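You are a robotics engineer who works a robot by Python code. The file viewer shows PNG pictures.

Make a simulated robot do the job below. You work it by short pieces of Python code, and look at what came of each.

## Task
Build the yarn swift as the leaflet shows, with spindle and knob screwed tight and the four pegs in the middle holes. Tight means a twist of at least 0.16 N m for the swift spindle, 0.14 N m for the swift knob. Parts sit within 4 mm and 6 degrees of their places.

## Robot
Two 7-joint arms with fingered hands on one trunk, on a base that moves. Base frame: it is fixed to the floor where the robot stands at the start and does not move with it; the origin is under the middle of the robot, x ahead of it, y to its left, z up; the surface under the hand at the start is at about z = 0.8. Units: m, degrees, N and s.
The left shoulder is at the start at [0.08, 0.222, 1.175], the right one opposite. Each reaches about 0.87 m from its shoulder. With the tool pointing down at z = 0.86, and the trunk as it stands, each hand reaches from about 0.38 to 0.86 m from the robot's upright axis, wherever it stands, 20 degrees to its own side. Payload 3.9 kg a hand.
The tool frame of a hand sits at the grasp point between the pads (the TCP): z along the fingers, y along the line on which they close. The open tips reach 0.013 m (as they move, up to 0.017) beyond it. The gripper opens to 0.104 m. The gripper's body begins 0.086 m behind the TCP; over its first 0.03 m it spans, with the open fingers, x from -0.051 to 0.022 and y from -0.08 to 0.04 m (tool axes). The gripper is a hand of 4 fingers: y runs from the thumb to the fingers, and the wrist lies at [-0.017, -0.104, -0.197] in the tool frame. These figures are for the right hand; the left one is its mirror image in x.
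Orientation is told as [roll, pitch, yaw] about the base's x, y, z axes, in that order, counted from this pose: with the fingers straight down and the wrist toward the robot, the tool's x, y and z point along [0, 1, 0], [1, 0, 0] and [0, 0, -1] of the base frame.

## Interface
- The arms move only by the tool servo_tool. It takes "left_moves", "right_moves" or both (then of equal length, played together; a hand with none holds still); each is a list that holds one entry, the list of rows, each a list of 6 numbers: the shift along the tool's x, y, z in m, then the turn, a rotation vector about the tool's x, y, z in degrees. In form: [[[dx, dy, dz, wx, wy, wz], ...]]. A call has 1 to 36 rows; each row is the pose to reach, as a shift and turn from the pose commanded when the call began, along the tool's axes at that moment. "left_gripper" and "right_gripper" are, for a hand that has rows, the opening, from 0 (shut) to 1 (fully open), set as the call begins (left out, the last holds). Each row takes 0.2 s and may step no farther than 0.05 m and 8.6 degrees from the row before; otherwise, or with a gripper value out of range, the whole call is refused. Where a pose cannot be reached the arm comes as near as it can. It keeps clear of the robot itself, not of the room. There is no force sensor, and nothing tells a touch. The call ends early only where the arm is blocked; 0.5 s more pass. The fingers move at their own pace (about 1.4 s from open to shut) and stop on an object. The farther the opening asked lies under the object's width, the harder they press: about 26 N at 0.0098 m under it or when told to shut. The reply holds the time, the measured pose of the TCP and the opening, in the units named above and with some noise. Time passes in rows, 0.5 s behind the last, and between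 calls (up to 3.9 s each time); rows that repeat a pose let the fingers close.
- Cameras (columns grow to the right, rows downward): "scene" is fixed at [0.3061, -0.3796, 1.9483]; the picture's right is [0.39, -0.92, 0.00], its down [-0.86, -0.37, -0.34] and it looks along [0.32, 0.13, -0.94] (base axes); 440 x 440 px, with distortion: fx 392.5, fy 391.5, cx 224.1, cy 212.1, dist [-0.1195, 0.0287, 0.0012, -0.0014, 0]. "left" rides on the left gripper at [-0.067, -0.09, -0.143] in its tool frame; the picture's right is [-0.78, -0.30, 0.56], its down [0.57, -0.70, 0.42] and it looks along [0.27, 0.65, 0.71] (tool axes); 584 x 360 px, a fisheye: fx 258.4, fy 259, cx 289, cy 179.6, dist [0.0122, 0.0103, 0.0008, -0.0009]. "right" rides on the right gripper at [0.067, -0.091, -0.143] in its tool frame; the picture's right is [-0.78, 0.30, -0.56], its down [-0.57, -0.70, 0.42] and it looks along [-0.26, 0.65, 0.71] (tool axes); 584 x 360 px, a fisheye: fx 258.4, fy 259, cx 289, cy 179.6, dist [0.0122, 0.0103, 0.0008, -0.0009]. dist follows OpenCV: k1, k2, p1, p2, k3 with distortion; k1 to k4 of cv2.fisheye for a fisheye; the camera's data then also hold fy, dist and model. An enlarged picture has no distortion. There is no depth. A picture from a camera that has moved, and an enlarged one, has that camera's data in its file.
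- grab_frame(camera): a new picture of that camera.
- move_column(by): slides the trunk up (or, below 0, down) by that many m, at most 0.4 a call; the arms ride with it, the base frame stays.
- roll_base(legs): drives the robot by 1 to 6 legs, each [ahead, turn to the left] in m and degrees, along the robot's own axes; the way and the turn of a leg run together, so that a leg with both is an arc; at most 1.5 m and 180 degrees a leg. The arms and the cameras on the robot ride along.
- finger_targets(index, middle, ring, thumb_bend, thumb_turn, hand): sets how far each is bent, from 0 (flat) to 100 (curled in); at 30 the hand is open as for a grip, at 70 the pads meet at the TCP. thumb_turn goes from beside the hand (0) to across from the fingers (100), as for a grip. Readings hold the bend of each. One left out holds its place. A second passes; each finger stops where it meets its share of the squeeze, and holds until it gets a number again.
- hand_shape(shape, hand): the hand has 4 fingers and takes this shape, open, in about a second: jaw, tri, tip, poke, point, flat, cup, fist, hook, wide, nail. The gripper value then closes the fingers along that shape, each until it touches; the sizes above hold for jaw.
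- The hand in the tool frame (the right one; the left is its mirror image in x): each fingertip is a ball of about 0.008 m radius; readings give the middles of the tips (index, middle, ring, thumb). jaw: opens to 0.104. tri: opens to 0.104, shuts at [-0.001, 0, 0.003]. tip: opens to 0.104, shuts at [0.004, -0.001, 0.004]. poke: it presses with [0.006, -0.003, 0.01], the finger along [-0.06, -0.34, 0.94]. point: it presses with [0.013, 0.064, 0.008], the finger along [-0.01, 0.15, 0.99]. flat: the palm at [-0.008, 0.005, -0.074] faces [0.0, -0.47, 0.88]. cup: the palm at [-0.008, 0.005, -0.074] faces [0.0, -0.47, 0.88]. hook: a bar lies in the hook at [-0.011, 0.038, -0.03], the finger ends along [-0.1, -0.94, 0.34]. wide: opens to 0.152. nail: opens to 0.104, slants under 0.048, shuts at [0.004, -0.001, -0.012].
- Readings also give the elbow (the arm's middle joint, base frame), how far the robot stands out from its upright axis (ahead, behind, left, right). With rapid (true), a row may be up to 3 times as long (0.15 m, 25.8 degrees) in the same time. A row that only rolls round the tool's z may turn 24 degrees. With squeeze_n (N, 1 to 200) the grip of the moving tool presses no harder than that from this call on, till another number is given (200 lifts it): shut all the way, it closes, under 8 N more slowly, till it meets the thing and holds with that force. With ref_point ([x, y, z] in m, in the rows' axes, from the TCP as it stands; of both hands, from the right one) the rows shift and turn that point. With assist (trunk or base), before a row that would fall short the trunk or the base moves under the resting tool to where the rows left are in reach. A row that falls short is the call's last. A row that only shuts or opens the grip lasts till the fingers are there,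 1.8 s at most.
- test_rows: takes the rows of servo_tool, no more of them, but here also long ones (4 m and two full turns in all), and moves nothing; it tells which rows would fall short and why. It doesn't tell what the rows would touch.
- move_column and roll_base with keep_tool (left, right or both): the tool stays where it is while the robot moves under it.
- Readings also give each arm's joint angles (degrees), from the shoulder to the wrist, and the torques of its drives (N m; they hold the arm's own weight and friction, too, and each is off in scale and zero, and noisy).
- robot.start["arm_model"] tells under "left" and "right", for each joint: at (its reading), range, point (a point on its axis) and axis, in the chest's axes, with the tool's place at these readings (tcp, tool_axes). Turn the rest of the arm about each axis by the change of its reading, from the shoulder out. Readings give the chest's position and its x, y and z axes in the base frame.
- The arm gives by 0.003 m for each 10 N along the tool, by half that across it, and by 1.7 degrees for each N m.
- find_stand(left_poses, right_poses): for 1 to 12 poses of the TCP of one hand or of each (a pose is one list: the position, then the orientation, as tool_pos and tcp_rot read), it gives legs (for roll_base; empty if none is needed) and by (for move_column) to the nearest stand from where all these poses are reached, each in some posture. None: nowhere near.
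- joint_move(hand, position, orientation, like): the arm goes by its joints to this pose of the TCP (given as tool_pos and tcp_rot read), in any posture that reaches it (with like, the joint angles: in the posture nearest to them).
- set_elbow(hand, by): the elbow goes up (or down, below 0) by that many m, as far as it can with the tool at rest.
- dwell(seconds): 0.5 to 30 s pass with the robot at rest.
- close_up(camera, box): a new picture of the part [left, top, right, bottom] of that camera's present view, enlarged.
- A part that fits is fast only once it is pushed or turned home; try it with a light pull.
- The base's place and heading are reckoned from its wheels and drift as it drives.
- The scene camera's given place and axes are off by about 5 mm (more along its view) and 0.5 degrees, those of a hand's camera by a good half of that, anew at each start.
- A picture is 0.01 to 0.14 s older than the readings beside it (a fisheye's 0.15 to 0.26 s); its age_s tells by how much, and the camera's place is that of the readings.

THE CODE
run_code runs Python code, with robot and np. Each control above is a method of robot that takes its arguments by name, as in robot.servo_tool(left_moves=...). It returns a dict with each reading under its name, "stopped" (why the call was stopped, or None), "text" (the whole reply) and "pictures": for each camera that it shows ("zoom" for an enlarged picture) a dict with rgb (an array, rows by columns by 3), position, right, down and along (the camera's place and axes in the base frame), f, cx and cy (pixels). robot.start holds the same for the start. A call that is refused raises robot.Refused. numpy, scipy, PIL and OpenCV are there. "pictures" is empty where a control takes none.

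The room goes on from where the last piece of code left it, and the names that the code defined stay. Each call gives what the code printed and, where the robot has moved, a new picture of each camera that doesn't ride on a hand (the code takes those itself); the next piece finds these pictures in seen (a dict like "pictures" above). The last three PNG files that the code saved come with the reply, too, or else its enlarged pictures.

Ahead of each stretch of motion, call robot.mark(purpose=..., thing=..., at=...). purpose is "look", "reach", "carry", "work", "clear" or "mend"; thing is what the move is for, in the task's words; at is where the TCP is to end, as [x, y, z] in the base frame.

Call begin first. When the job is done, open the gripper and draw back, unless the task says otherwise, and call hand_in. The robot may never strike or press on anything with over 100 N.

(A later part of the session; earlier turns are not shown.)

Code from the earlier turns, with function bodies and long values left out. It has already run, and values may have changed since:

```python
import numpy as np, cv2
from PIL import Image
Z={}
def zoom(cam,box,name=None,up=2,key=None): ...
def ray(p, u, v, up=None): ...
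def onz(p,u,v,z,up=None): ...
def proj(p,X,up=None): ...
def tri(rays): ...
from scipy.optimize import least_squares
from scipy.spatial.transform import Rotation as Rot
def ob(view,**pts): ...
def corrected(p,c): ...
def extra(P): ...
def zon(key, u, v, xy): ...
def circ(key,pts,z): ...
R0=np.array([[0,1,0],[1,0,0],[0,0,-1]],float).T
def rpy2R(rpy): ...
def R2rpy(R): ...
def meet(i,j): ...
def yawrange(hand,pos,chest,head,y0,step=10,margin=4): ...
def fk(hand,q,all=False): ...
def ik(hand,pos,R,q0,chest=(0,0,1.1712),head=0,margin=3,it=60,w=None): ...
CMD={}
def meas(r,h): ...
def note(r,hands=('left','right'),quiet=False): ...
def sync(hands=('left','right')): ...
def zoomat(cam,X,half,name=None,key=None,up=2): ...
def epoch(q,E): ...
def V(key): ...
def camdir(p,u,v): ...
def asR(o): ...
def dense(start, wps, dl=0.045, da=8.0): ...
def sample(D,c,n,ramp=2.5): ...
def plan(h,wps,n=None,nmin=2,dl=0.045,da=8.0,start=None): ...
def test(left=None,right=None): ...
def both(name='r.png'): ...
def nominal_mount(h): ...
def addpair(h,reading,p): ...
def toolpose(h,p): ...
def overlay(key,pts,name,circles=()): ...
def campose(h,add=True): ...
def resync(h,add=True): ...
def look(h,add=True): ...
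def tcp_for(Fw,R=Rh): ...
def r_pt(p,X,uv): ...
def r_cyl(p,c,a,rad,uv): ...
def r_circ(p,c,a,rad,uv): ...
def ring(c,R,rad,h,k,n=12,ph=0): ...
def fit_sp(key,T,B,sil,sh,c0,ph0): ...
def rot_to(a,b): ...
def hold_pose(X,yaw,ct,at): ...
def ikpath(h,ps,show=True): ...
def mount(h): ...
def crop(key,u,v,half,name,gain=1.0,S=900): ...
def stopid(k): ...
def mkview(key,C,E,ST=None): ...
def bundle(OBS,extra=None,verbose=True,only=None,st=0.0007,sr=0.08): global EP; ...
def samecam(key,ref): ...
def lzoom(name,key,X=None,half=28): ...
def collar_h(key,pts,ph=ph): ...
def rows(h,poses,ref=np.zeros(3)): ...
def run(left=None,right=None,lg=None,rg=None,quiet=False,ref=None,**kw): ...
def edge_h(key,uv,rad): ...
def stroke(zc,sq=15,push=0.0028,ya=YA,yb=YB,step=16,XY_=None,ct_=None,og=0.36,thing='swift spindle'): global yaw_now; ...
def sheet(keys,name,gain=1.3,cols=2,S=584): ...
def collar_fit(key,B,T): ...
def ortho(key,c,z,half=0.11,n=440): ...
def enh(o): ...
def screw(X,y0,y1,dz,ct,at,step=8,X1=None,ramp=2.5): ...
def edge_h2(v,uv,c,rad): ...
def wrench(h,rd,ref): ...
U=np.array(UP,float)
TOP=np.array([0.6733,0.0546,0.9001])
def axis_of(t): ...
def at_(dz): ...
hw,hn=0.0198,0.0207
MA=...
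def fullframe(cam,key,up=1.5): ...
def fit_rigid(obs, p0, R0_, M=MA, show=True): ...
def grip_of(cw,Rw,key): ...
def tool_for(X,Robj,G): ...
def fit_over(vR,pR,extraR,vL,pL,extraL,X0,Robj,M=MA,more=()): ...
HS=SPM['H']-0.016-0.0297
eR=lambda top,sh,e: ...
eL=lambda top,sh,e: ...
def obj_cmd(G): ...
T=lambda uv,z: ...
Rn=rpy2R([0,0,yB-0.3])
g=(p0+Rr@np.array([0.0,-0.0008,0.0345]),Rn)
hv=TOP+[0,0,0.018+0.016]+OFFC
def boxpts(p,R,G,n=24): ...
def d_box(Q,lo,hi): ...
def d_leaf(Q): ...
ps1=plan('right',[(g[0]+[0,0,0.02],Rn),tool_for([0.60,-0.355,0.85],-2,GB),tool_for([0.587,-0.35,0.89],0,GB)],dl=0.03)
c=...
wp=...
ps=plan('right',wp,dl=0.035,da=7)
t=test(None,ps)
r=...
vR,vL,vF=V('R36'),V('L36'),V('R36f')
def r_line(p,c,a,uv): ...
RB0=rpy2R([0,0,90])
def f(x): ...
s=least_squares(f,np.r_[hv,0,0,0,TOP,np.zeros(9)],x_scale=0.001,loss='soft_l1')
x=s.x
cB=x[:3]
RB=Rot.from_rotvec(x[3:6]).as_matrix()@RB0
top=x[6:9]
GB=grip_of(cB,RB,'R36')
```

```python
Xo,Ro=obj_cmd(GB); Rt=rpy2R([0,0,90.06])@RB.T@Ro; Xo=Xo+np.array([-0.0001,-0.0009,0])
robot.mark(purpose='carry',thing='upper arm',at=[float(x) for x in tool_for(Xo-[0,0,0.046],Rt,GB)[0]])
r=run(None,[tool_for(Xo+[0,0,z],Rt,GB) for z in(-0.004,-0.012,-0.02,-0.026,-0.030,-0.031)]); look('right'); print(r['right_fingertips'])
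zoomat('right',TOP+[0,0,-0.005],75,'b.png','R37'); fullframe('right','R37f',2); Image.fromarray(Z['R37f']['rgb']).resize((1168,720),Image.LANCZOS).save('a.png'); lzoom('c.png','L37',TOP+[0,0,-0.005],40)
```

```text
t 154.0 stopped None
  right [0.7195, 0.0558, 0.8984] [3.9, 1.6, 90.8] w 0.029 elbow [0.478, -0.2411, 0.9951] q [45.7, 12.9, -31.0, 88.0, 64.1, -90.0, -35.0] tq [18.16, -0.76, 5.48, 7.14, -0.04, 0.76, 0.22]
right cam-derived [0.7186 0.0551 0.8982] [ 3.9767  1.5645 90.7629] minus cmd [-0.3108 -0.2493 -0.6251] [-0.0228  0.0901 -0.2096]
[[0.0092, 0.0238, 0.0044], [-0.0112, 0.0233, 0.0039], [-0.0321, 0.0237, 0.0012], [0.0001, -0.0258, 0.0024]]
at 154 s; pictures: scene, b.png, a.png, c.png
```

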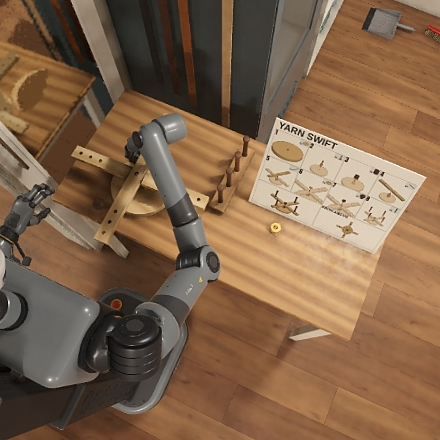

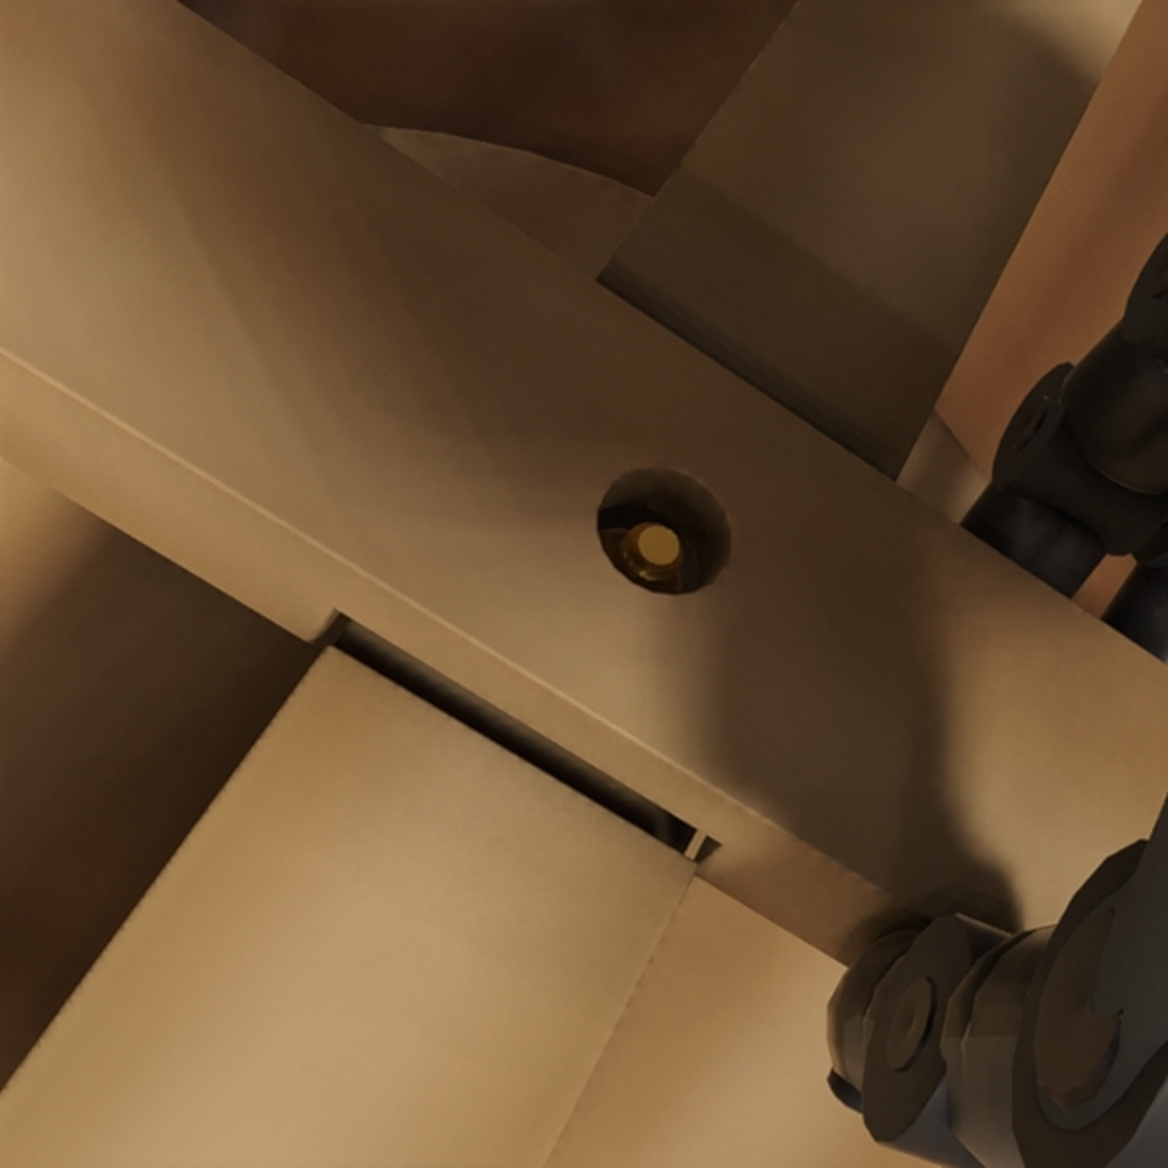

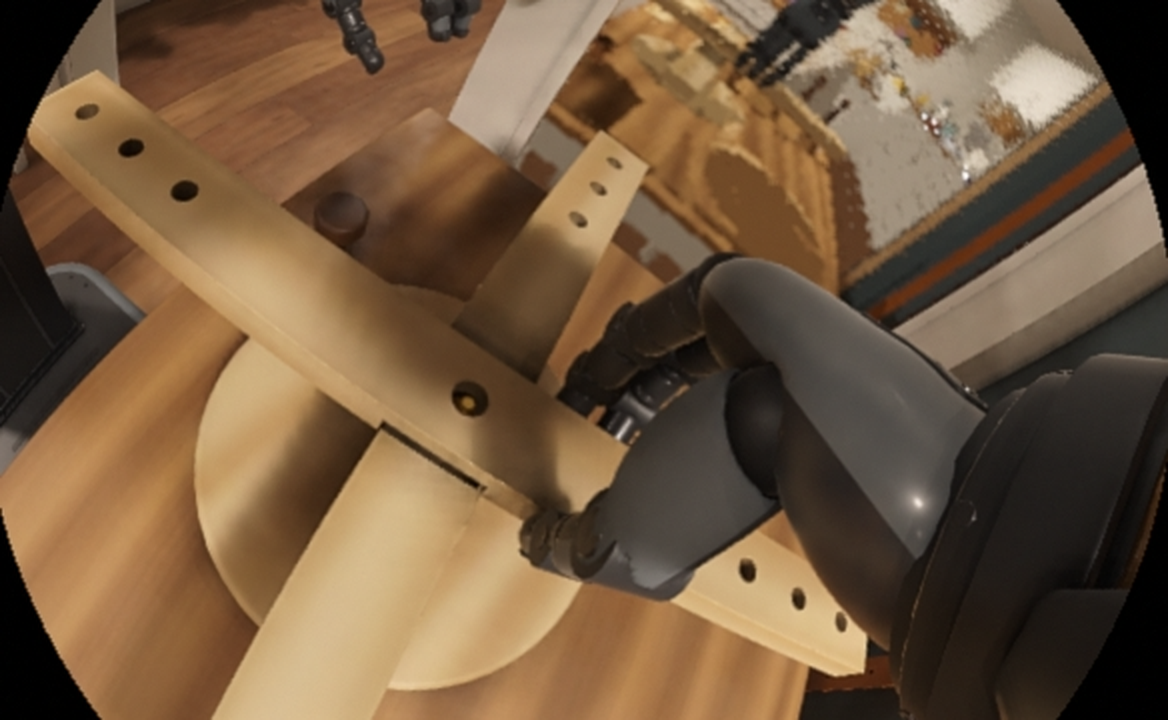

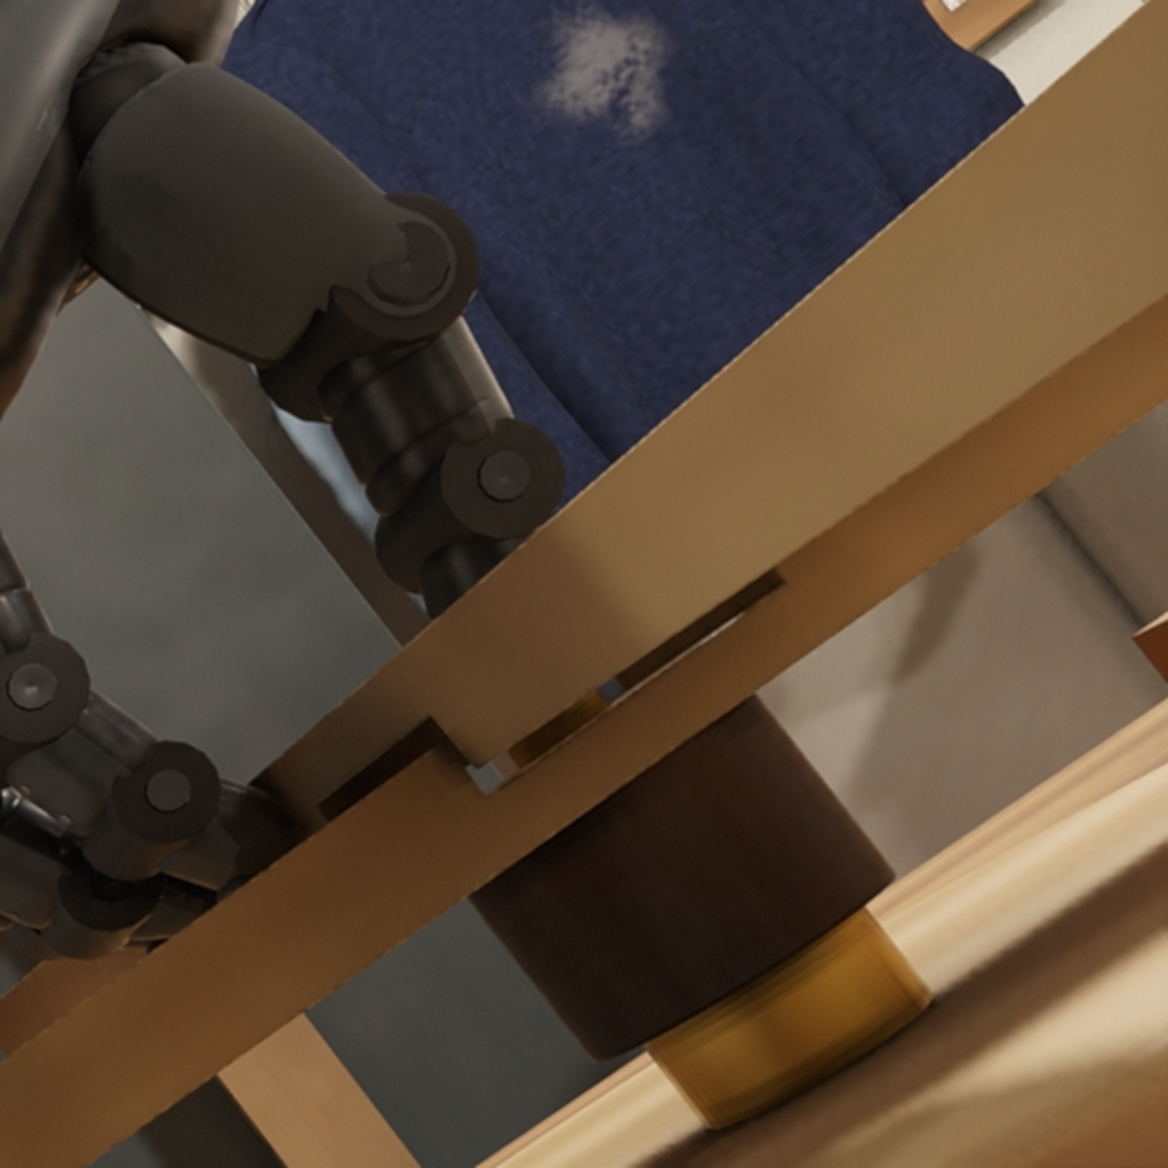

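```python
vR,vL,vF=V('R37'),V('L37'),V('R37f')
def f(x):
    cB=x[:3]; RB=Rot.from_rotvec(x[3:6]).as_matrix()@RB0; top=x[6:9]; dl=x[9:12]; cA=top+np.r_[x[12:14],-(HS-0.018)+x[17]]; RA=Rot.from_rotvec([x[15],x[16],x[14]]).as_matrix()@R0
    o=[]; B=lambda n: cB+RB@np.array(MA[n]); A=lambda n: cA+RA@np.array(MA[n])
    for n,uv in dict(hB=(664,531),Fnl=(335,608),Bnl=(311,643),Fnr=(720,845)).items(): o+=r_pt(vR,B(n),uv)
    for uv in[(0,350),(600,720)]: o+=r_line(vR,B('nl'),RB[:,0],uv)
    for uv in[(178,0),(598,279),(960,523)]: o+=r_line(vR,B('fl'),RB[:,0],uv)
    for n,uv in dict(nr=(331,645),fr=(697,862)).items(): o+=r_pt(vR,A(n),uv)
    for n,uv in(('nr',(0,1093)),('fr',(548,1165)),('fr',(1143,0)),('fr',(897,477))): o+=r_line(vR,A(n),RA[:,0],uv)
    o+=r_pt(vR,top,(659,545))
    for n,uv in dict(L1=(86,111),L2=(131,148),L3=(184,190),R3=(747,570),R2=(798,599),R1=(840,622)).items(): o+=[0.3*e for e in r_pt(vF,B(n),uv)]
    for n,uv in dict(L1=(614,163),L2=(598,188),L3=(578,219)).items(): o+=[0.25*e for e in r_pt(vF,A(n),uv)]
    for n,uv in dict(Ffl=(430,715),Bfl=(479,770),Ffr=(320,805)).items(): o+=r_pt(vL,B(n)+dl,uv)
    for uv in[(1145,0),(255,782)]: o+=r_line(vL,B('fl')+dl,RB[:,0],uv)
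    for n,uv in dict(nl=(447,738),Fnl=(487,795),Fnr=(787,580)).items(): o+=r_pt(vL,A(n)+dl,uv)
    o+=r_line(vL,A('nl')+dl,RA[:,0],(0,1065))
    return np.r_[np.array(o)/0.15,dl/0.003,x[12:14]/0.0004,x[15:17]/0.01,(x[17]+0.0009)/0.0003]
s=least_squares(f,np.r_[hv-[0,0,0.031],0,0,0,TOP,np.zeros(9)],x_scale=0.001,loss='soft_l1'); x=s.x; print(np.std(s.fun),np.round(s.fun[np.abs(s.fun)>2.5],1))
cB=x[:3]; RB=Rot.from_rotvec(x[3:6]).as_matrix()@RB0; top=x[6:9]
print('B rot',np.degrees(x[3:6]),'A rot',np.degrees([x[15],x[16],x[14]]),'A off',x[12:14]*1000,x[17]*1000,'top',top,'top - B hole ceiling',(top-(cB+RB@MA['hA']))*1000,'dl',x[9:12]*1000)
GB=grip_of(cB,RB,'R37'); print(GB[0],np.degrees(Rot.from_matrix(GB[1]).as_rotvec()))
```

```text
0.8114900078166137 [-2.6 -2.8]
B rot [-0.6708 -0.4108 -0.5465] A rot [-0.1823 -0.2101  0.1012] A off [0.1198 0.5954] -0.7801170039614947 top [0.674  0.054  0.8996] top - B hole ceiling [ 0.3643 -1.0801  8.1374] dl [ 2.8017 -1.7579  2.2601]
[0.045  0.0006 0.0009] [-0.9362 -4.3649  1.2834]
at 154 s; pictures: none, as the robot has not moved
```

```python
Xo,Ro=obj_cmd(GB); Rt=rpy2R([-0.1,0,90.1])@RB.T@Ro; Xo=Xo+np.array([0.0004,-0.0009,0])
r=run(None,[tool_for(Xo+[0,0,z],Rt,GB) for z in(0.0,-0.002,-0.005,-0.008,-0.011,-0.0138)]); look('right'); print(r['right_fingertips'])
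zoomat('right',TOP+[0,0,-0.01],75,'b.png','R38'); lzoom('c.png','L38',TOP+[0,0,-0.015],40)
```

```text
t 155.5 stopped None
  right [0.7187, 0.0539, 0.8904] [4.4, 1.2, 91.6] w 0.0289 elbow [0.4763, -0.2406, 0.9918] q [45.7, 12.6, -31.2, 86.1, 64.9, -89.4, -36.9] tq [14.06, -0.53, 2.61, 4.63, -0.22, 0.45, 0.04]
right cam-derived [0.7183 0.055  0.8906] [ 4.5197  1.2186 91.6476] minus cmd [-0.9787  0.0174  5.8104] [-0.3619  0.327   0.018 ]
[[0.0092, 0.0238, 0.0044], [-0.0112, 0.0233, 0.0039], [-0.0321, 0.0237, 0.0012], [0.0001, -0.0258, 0.0024]]
at 155 s; pictures: scene, b.png, c.png
```

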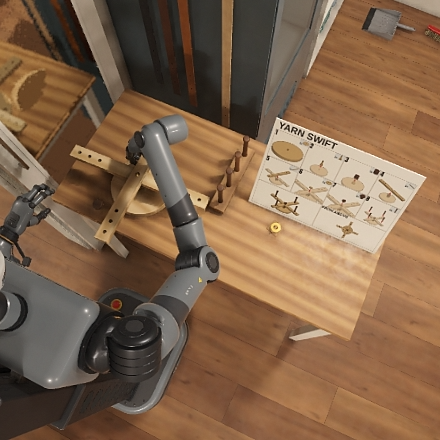

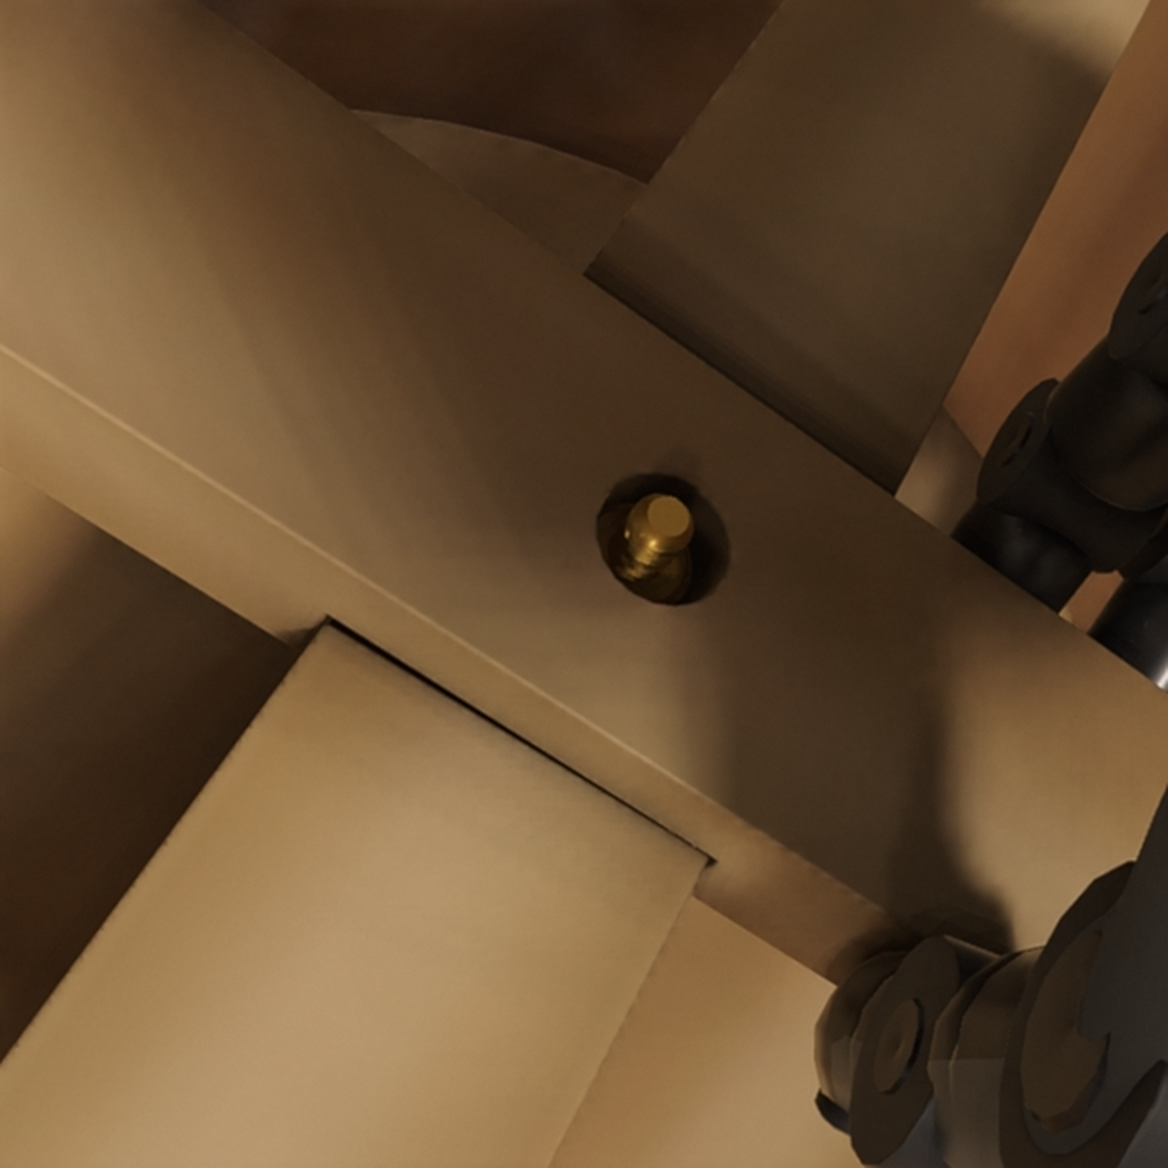

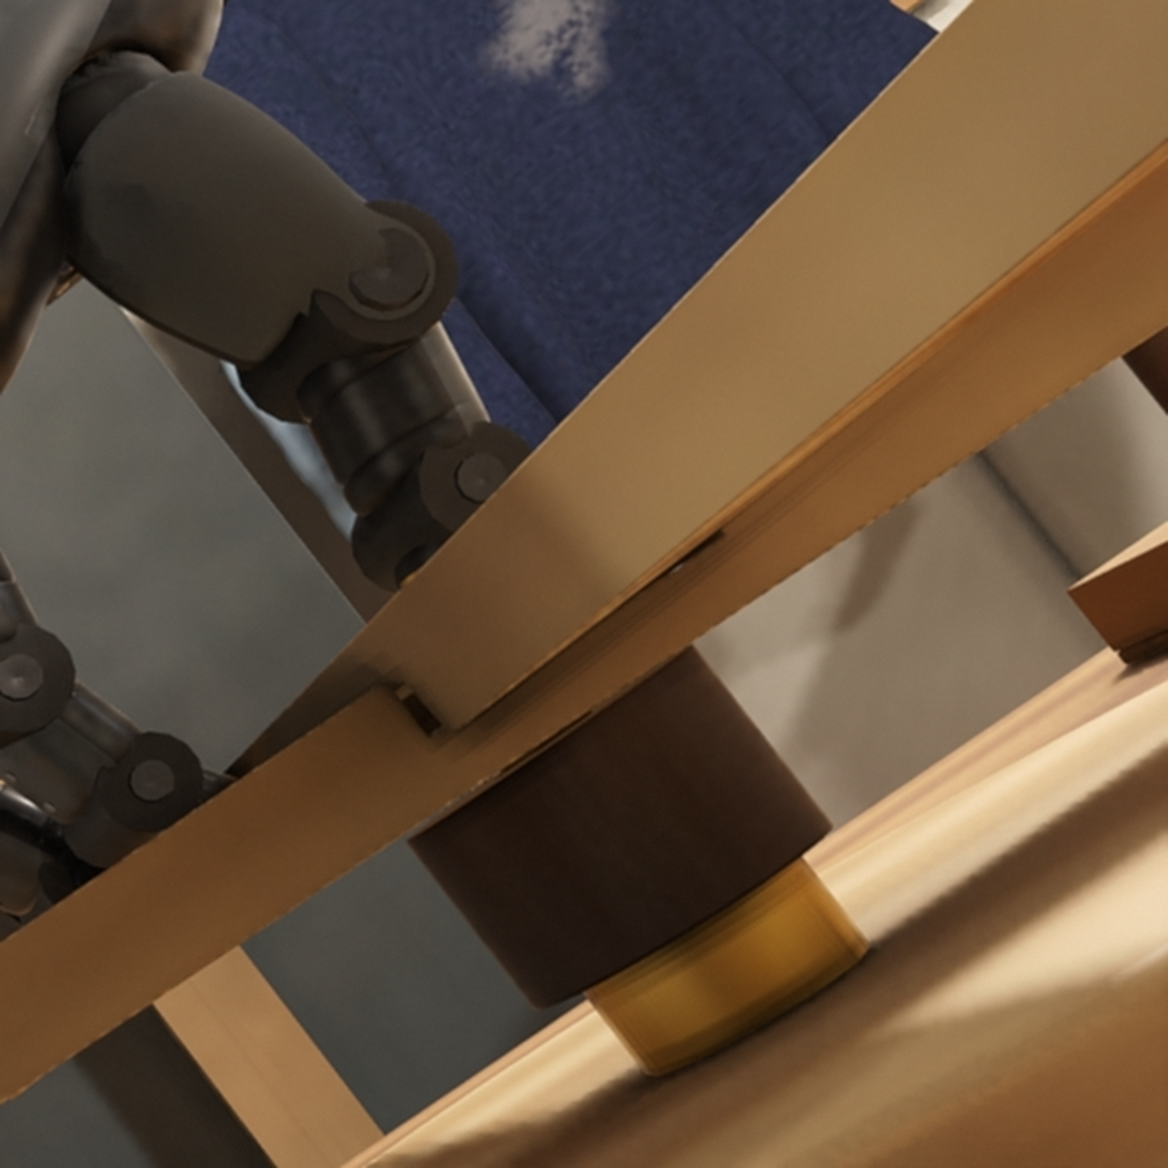

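```python
vR,vL=V('R38'),V('L38'); fullframe('right','R38f',2); Image.fromarray(Z['R38f']['rgb']).resize((1168,720),Image.LANCZOS).save('a.png')
def f(x):
    cB=x[:3]; RB=Rot.from_rotvec(x[3:6]).as_matrix()@RB0; top=x[6:9]; dl=x[9:12]; cA=top+np.r_[x[12:14],-(HS-0.018)+x[17]]; RA=Rot.from_rotvec([x[15],x[16],x[14]]).as_matrix()@R0
    o=[]; B=lambda n: cB+RB@np.array(MA[n]); A=lambda n: cA+RA@np.array(MA[n])
    for n,uv in dict(hB=(664,538),Fnl=(328,616),Fnr=(716,861)).items(): o+=r_pt(vR,B(n),uv)
    for uv in[(0,343),(600,728)]: o+=r_line(vR,B('nl'),RB[:,0],uv)
    for uv in[(0,467),(285,641),(700,902),(835,982)]: o+=r_line(vR,B('Bnl'),RB[:,0],uv)
    for uv in[(200,2),(584,273),(893,493)]: o+=r_line(vR,B('fl'),RB[:,0],uv)
    for n,uv in dict(nr=(327,624),fr=(708,857)).items(): o+=r_pt(vR,A(n),uv)
    for n,uv in(('nr',(0,1065)),('fr',(550,1165)),('fr',(1150,0)),('fr',(893,493))): o+=r_line(vR,A(n),RA[:,0],uv)
    o+=r_pt(vR,top,(671,521))
    for n,uv in dict(Ffl=(410,684),Bfl=(452,733)).items(): o+=r_pt(vL,B(n)+dl,uv)
    for uv in[(975,0),(235,768)]: o+=r_line(vL,B('fl')+dl,RB[:,0],uv)
    for n,uv in dict(nl=(392,686),Fnl=(430,738),Fnr=(724,535)).items(): o+=r_pt(vL,A(n)+dl,uv)
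    o+=r_line(vL,A('nl')+dl,RA[:,0],(0,945))
    return np.r_[np.array(o)/0.15,dl/0.003,x[12:14]/0.0006,x[15:17]/0.1,(x[17]-0.0003)/0.001]
s=least_squares(f,np.r_[hv-[0,0,0.036],0,0,0,TOP,np.zeros(9)],x_scale=0.001,loss='soft_l1'); x=s.x; print(np.std(s.fun),np.round(s.fun[np.abs(s.fun)>2.5],1))
cB=x[:3]; RB=Rot.from_rotvec(x[3:6]).as_matrix()@RB0; top=x[6:9]; cA=top+np.r_[x[12:14],-(HS-0.018)+x[17]]; RA=Rot.from_rotvec([x[15],x[16],x[14]]).as_matrix()@R0
print('B rot',np.degrees(x[3:6]),'A rot',np.degrees([x[15],x[16],x[14]]),'A off',x[12:14]*1000,x[17]*1000,'top - B hole ceiling',(top-(cB+RB@MA['hA']))*1000)
for n in('Fnl','Fnr','Ffl','Ffr','Bnl','Bnr','Bfl','Bfr'): print(n,'in A frame (along, across, down)',RA.T@(cB+RB@np.array(MA[n])-cA)*1000)
crop('R38',520,740,240,'b.png',gain=1.6); crop('L38',500,660,150,'c.png',gain=1.6)
```

```text
1.1209415774722364 [-3.3 -3.7  4.4 -2.7]
B rot [-2.046   3.135   0.8798] A rot [1.8368 1.6502 0.9124] A off [-0.109   0.0127] 0.30057234464579063 top - B hole ceiling [-0.0596  0.547  11.6363]
Fnl in A frame (along, across, down) [-20.2916 -20.5247  -0.8628]
Fnr in A frame (along, across, down) [-20.4094  20.8608   0.2283]
Ffl in A frame (along, across, down) [ 19.2181 -20.4826   1.8101]
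Ffr in A frame (along, across, down) [19.1002 20.9028  2.9012]
Bnl in A frame (along, across, down) [-20.8986 -20.7631   8.1135]
Bnr in A frame (along, across, down) [-21.0165  20.6224   9.2047]
Bfl in A frame (along, across, down) [ 18.6111 -20.721   10.7864]
Bfr in A frame (along, across, down) [18.4932 20.6644 11.8776]
at 155 s; pictures: a.png, b.png, c.png
```

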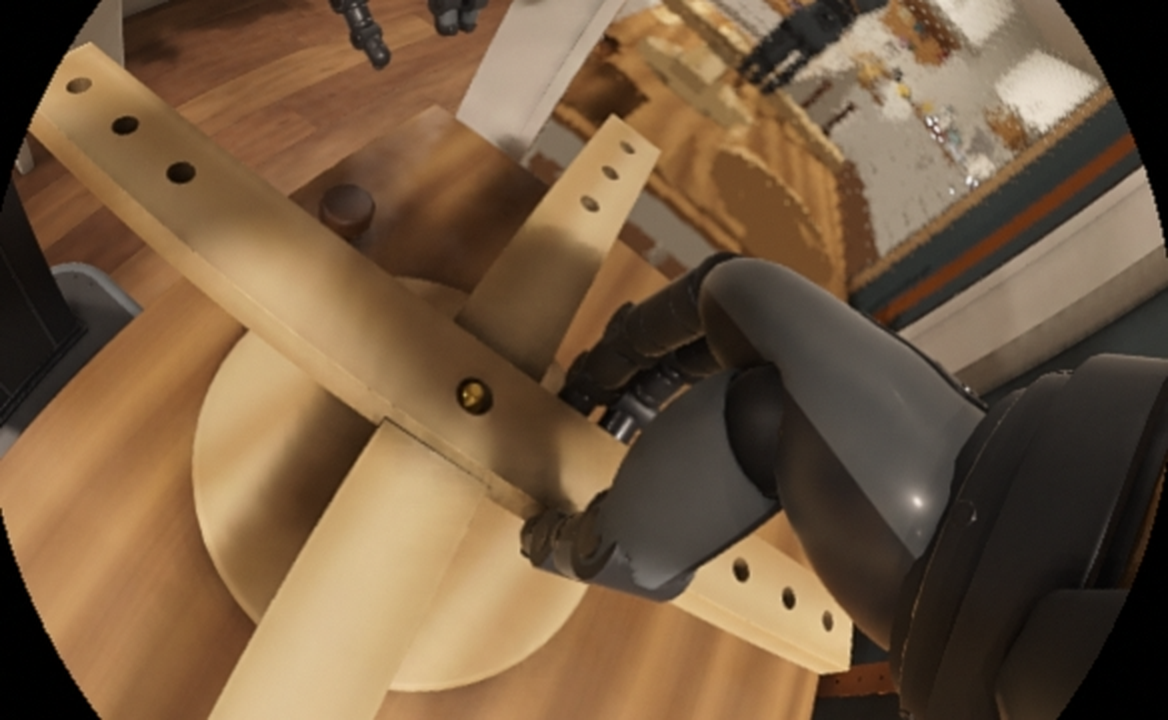

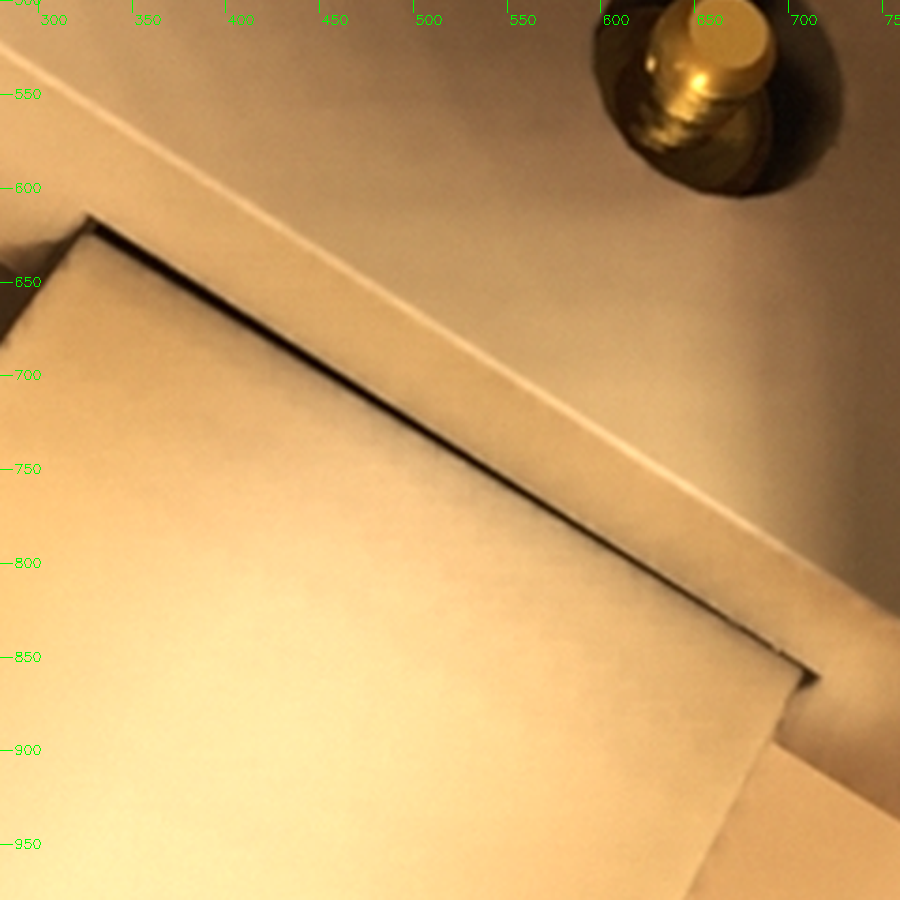

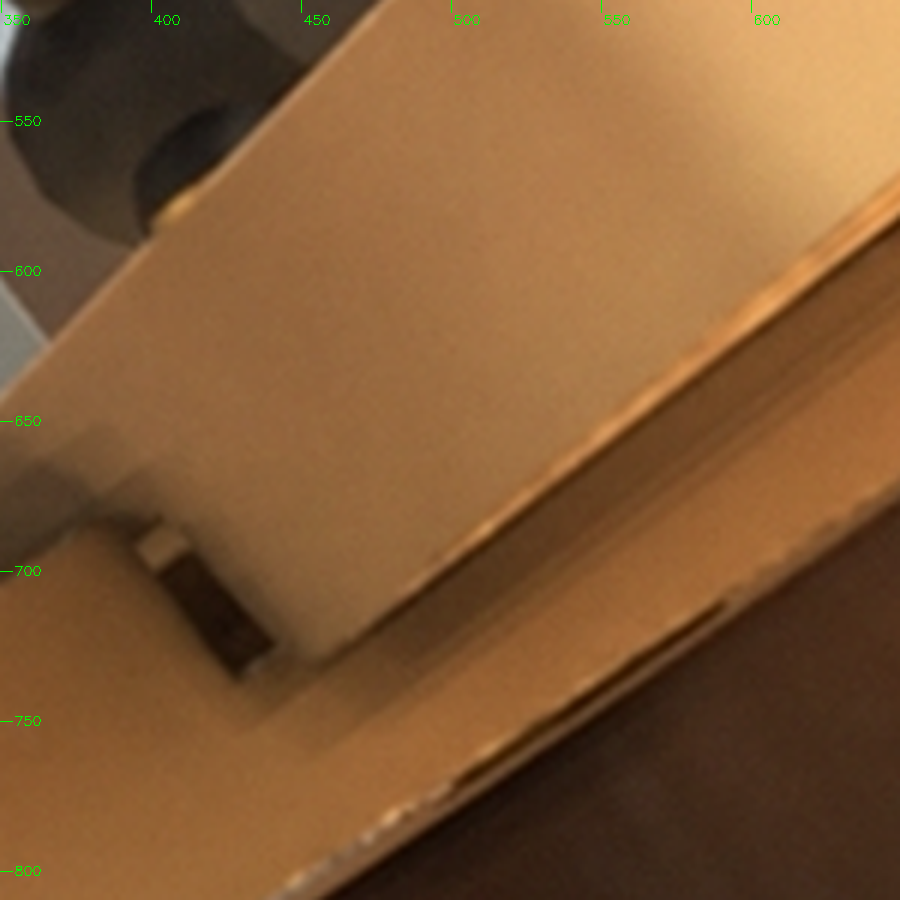

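```python
robot.mark(purpose='mend',thing='upper arm',at=[float(x) for x in tool_for(Xo+[0,0.0013,-0.0025],Rt,GB)[0]])
r=run(None,[tool_for(Xo+d,Rt,GB) for d in([0,0,-0.007],[0,0.0006,-0.003],[0,0.0013,-0.0025],[0,0.0013,-0.0025])]); look('right'); print(r['right_fingertips'])
zoomat('right',TOP+[0,0,-0.01],75,'b.png','R39'); lzoom('c.png','L39',TOP+[0,0,-0.015],40); fullframe('right','R39f',2); Image.fromarray(Z['R39f']['rgb']).resize((1168,720),Image.LANCZOS).save('a.png')
```

```text
t 156.3 stopped None
  right [0.7189, 0.0552, 0.8955] [4.5, 1.1, 91.6] w 0.0289 elbow [0.4769, -0.2381, 0.997] q [45.9, 12.7, -30.8, 86.8, 65.1, -89.9, -36.3] tq [18.5, -1.08, 5.57, 7.34, 0.07, 0.75, 0.26]
right cam-derived [0.7187 0.0548 0.8966] [ 4.5639  1.0303 91.5933] minus cmd [-0.5219 -1.4455  0.5569] [-0.1748  0.3767 -0.0365]
[[0.0092, 0.0238, 0.0044], [-0.0112, 0.0233, 0.0039], [-0.0321, 0.0237, 0.0012], [0.0001, -0.0258, 0.0024]]
at 156 s; pictures: scene, b.png, c.png, a.png
```

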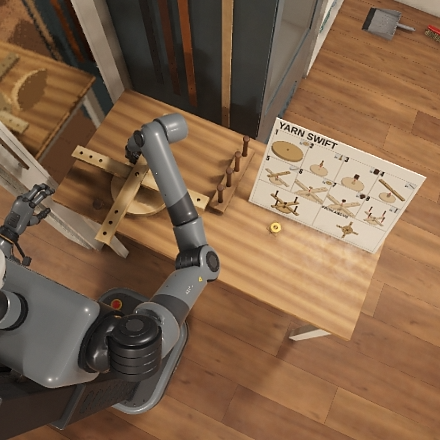

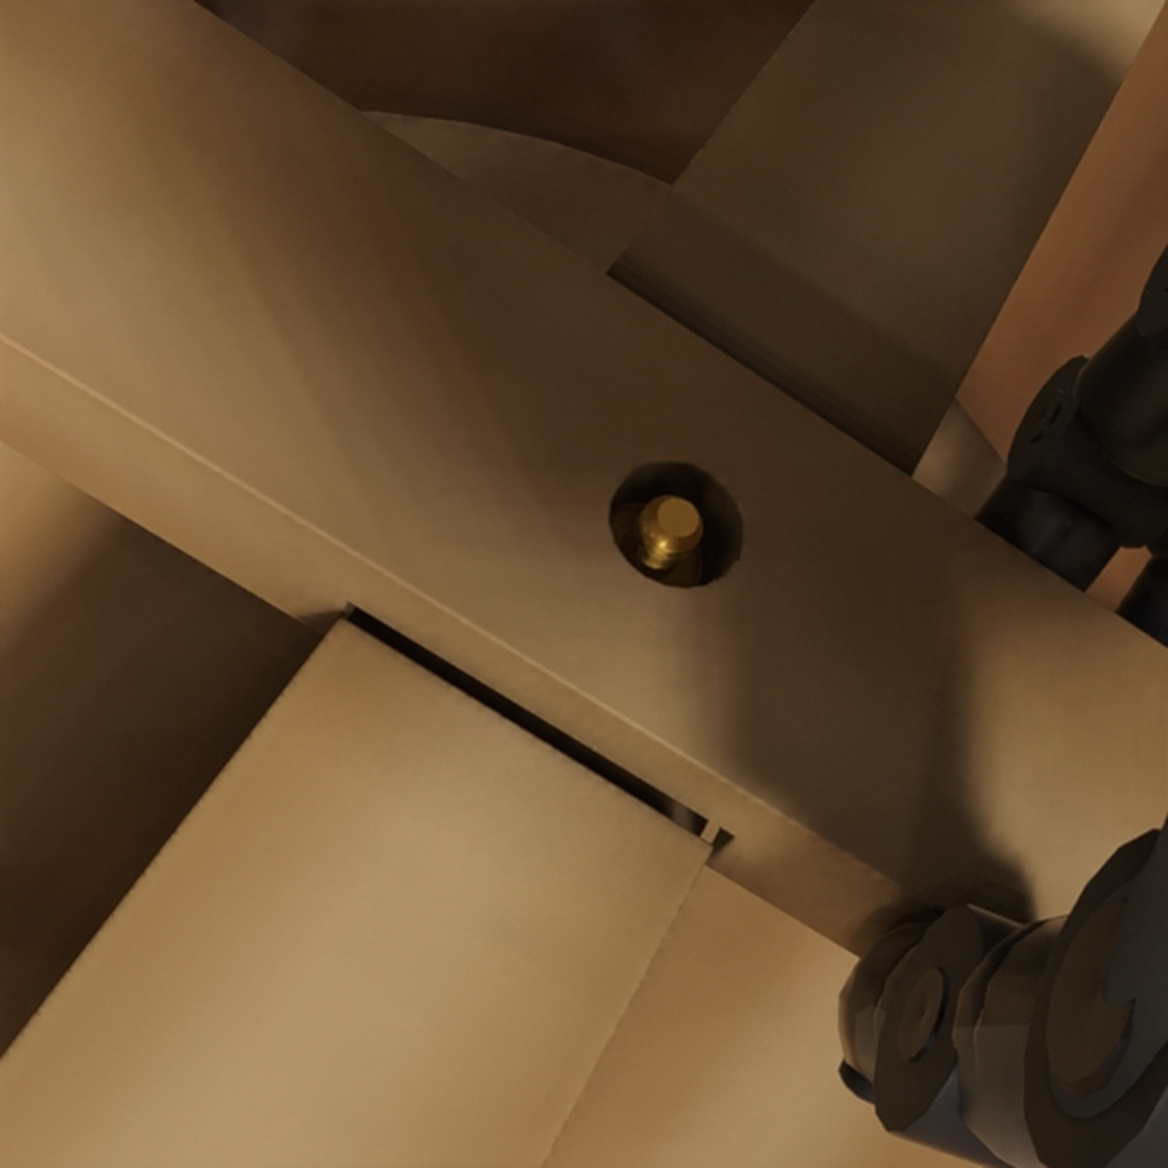

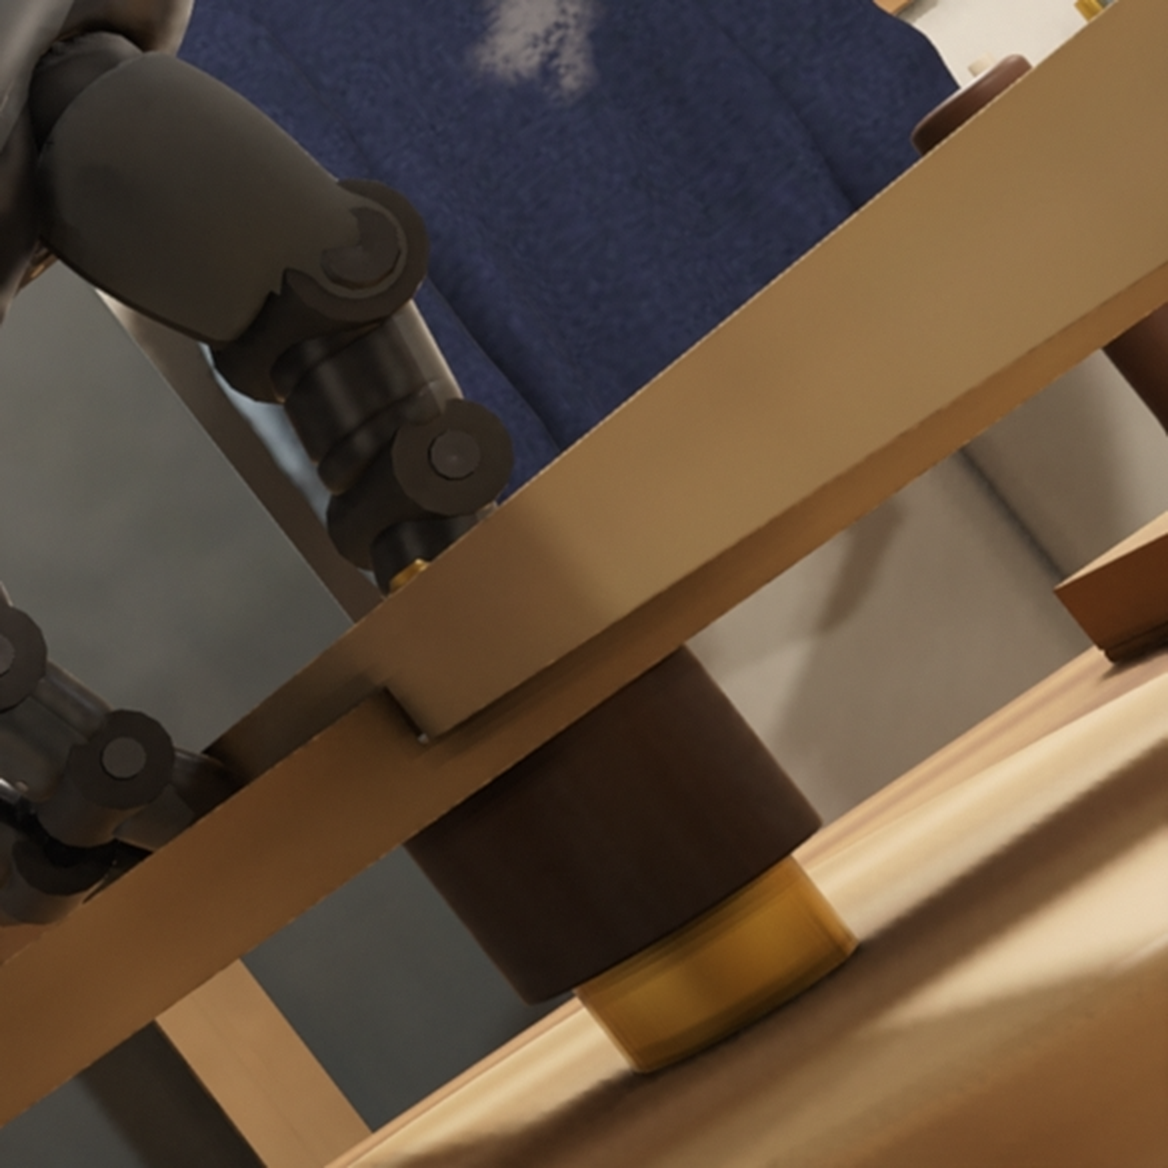

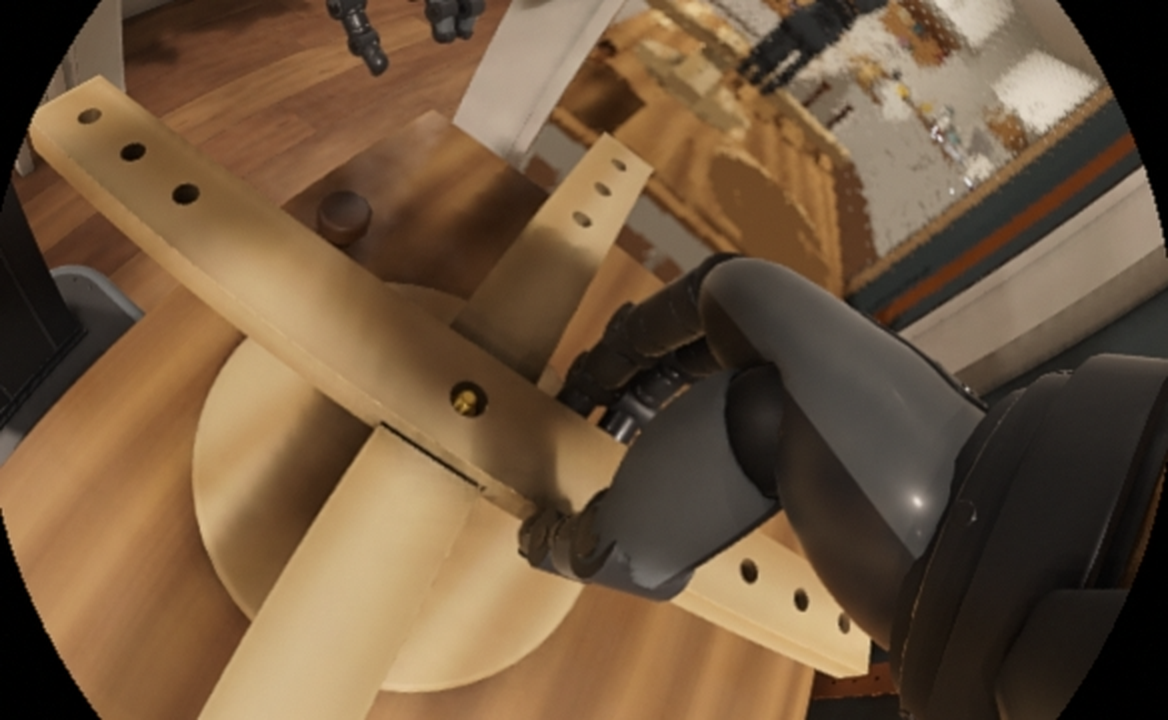

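```python
vR,vL,vF=V('R39'),V('L39'),V('R39f')
def f(x):
    cB=x[:3]; RB=Rot.from_rotvec(x[3:6]).as_matrix()@RB0; top=x[6:9]; dl=x[9:12]; cA=top+np.r_[x[12:14],-(HS-0.018)+x[17]]; RA=Rot.from_rotvec([x[15],x[16],x[14]]).as_matrix()@R0
    o=[]; B=lambda n: cB+RB@np.array(MA[n]); A=lambda n: cA+RA@np.array(MA[n])
    for n,uv in dict(hB=(676,524),Fnl=(349,602),Fnr=(735,836)).items(): o+=r_pt(vR,B(n),uv)
    for uv in[(0,334),(600,704)]: o+=r_line(vR,B('nl'),RB[:,0],uv)
    for uv in[(0,441),(315,630),(712,868),(855,953)]: o+=r_line(vR,B('Bnl'),RB[:,0],uv)
    for uv in[(192,0),(607,272),(912,473)]: o+=r_line(vR,B('fl'),RB[:,0],uv)
    for n,uv in dict(nr=(345,618),fr=(713,848)).items(): o+=r_pt(vR,A(n),uv)
    for n,uv in(('nr',(0,1060)),('fr',(540,1165)),('fr',(1163,0)),('fr',(912,473))): o+=r_line(vR,A(n),RA[:,0],uv)
    o+=r_pt(vR,top,(679,517))
    for n,uv in dict(L1=(89,116),L2=(133,152),L3=(186,194),R3=(749,571),R2=(801,600),R1=(844,624)).items(): o+=[0.3*e for e in r_pt(vF,B(n),uv)]
    for n,uv in dict(L1=(619,166),L2=(602,189),L3=(582,219)).items(): o+=[0.25*e for e in r_pt(vF,A(n),uv)]
    for n,uv in dict(Ffl=(384,686),Bfl=(430,741)).items(): o+=r_pt(vL,B(n)+dl,uv)
    for uv in[(1113,0),(205,752)]: o+=r_line(vL,B('fl')+dl,RB[:,0],uv)
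    for n,uv in dict(Fnl=(421,742)).items(): o+=r_pt(vL,A(n)+dl,uv)
    o+=r_line(vL,A('nl')+dl,RA[:,0],(0,965))+r_line(vL,A('nl')+dl,RA[:,0],(360,703))
    return np.r_[np.array(o)/0.15,dl/0.003,x[12:14]/0.0006,x[15:17]/0.005,(x[17]+0.0008)/0.0003]
s=least_squares(f,np.r_[hv-[0,0,0.036],0,0,0,TOP,np.zeros(9)],x_scale=0.001,loss='soft_l1'); x=s.x; print(np.std(s.fun),np.round(s.fun[np.abs(s.fun)>2.5],1))
cB=x[:3]; RB=Rot.from_rotvec(x[3:6]).as_matrix()@RB0; top=x[6:9]; cA=top+np.r_[x[12:14],-(HS-0.018)+x[17]]; RA=Rot.from_rotvec([x[15],x[16],x[14]]).as_matrix()@R0
print('B rot',np.degrees(x[3:6]),'A rot',np.degrees([x[15],x[16],x[14]]),'A off',x[12:14]*1000,x[17]*1000,'top - B hole ceiling',(top-(cB+RB@MA['hA']))*1000)
for n in('Fnl','Fnr','Ffl','Ffr','Bnl','Bnr','Bfl','Bfr'): print(n,RA.T@(cB+RB@np.array(MA[n])-cA)*1000)
crop('L39',420,700,100,'c.png',gain=1.6)
```

```text
0.8253203014584056 [-3.4 -2.7]
B rot [-0.9562 -0.5226  0.0426] A rot [-0.2122  0.2388 -0.0201] A off [0.0517 0.1065] -0.7836221841573137 top - B hole ceiling [-0.4531 -0.7586 11.594 ]
Fnl [-19.1697 -20.2785  -0.0699]
Fnr [-19.123   21.1178  -0.62  ]
Ffl [ 20.4269 -20.3163   0.4445]
Ffr [20.4736 21.08   -0.1056]
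Bnl [-19.2865 -20.1588   8.9285]
Bnr [-19.2398  21.2376   8.3785]
Bfl [ 20.3101 -20.1966   9.443 ]
Bfr [20.3568 21.1997  8.8929]
at 156 s; pictures: c.png
```

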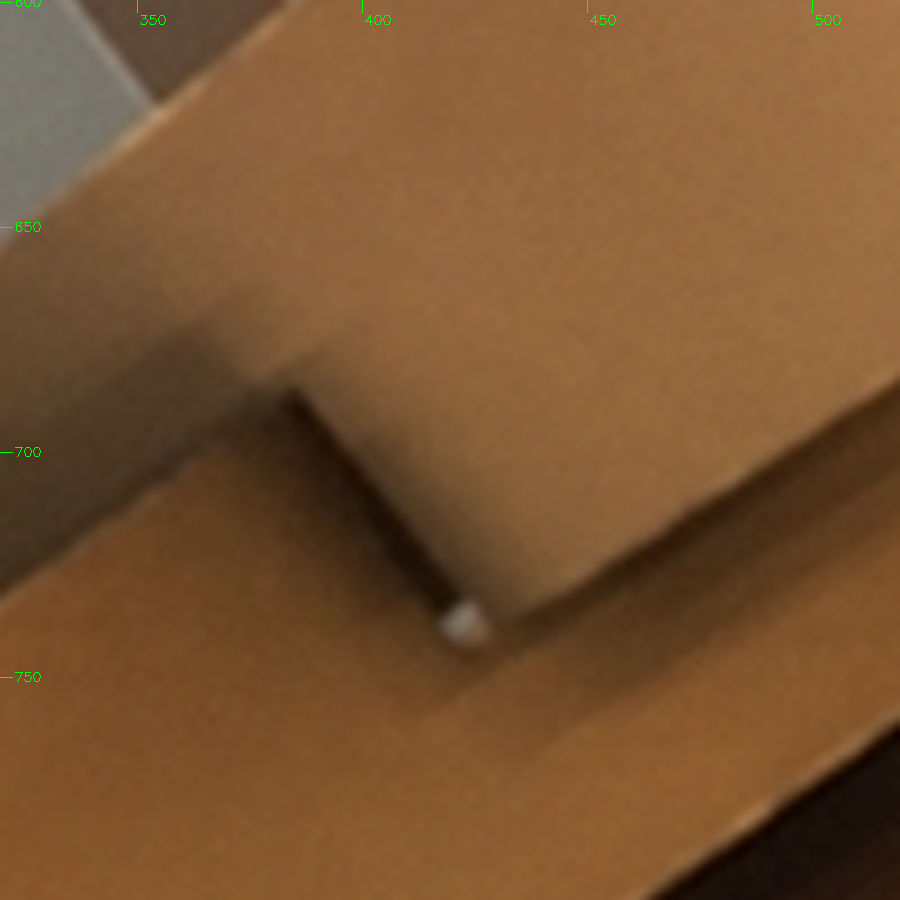

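```python
print('Xo',Xo,'Rt',np.round(Rt,4),'GB',GB)
print(CMD['right'][0], R2rpy(CMD['right'][1]))
```

```text
Xo [0.6743 0.0544 0.901 ] Rt [[-1.     -0.0054  0.0034]
 [-0.0054  1.      0.0004]
 [-0.0034  0.0004 -1.    ]] GB (array([0.045 , 0.0006, 0.0009]), array([[ 0.9968, -0.0218, -0.0763],
       [ 0.023 ,  0.9996,  0.0155],
       [ 0.0759, -0.0172,  0.997 ]]))
[0.7193 0.0563 0.8961] [ 4.1825  0.8662 91.6234]
at 156 s; pictures: none, as the robot has not moved
```

```python
pl=zoomat('left',TOP+[0,0,-0.012],45,'l.png','L40')
pr=zoomat('right',TOP+[0,0,-0.012],60,'r.png','R40')
both('b.png')
```

```text
at 156 s; pictures: l.png, r.png, b.png
```

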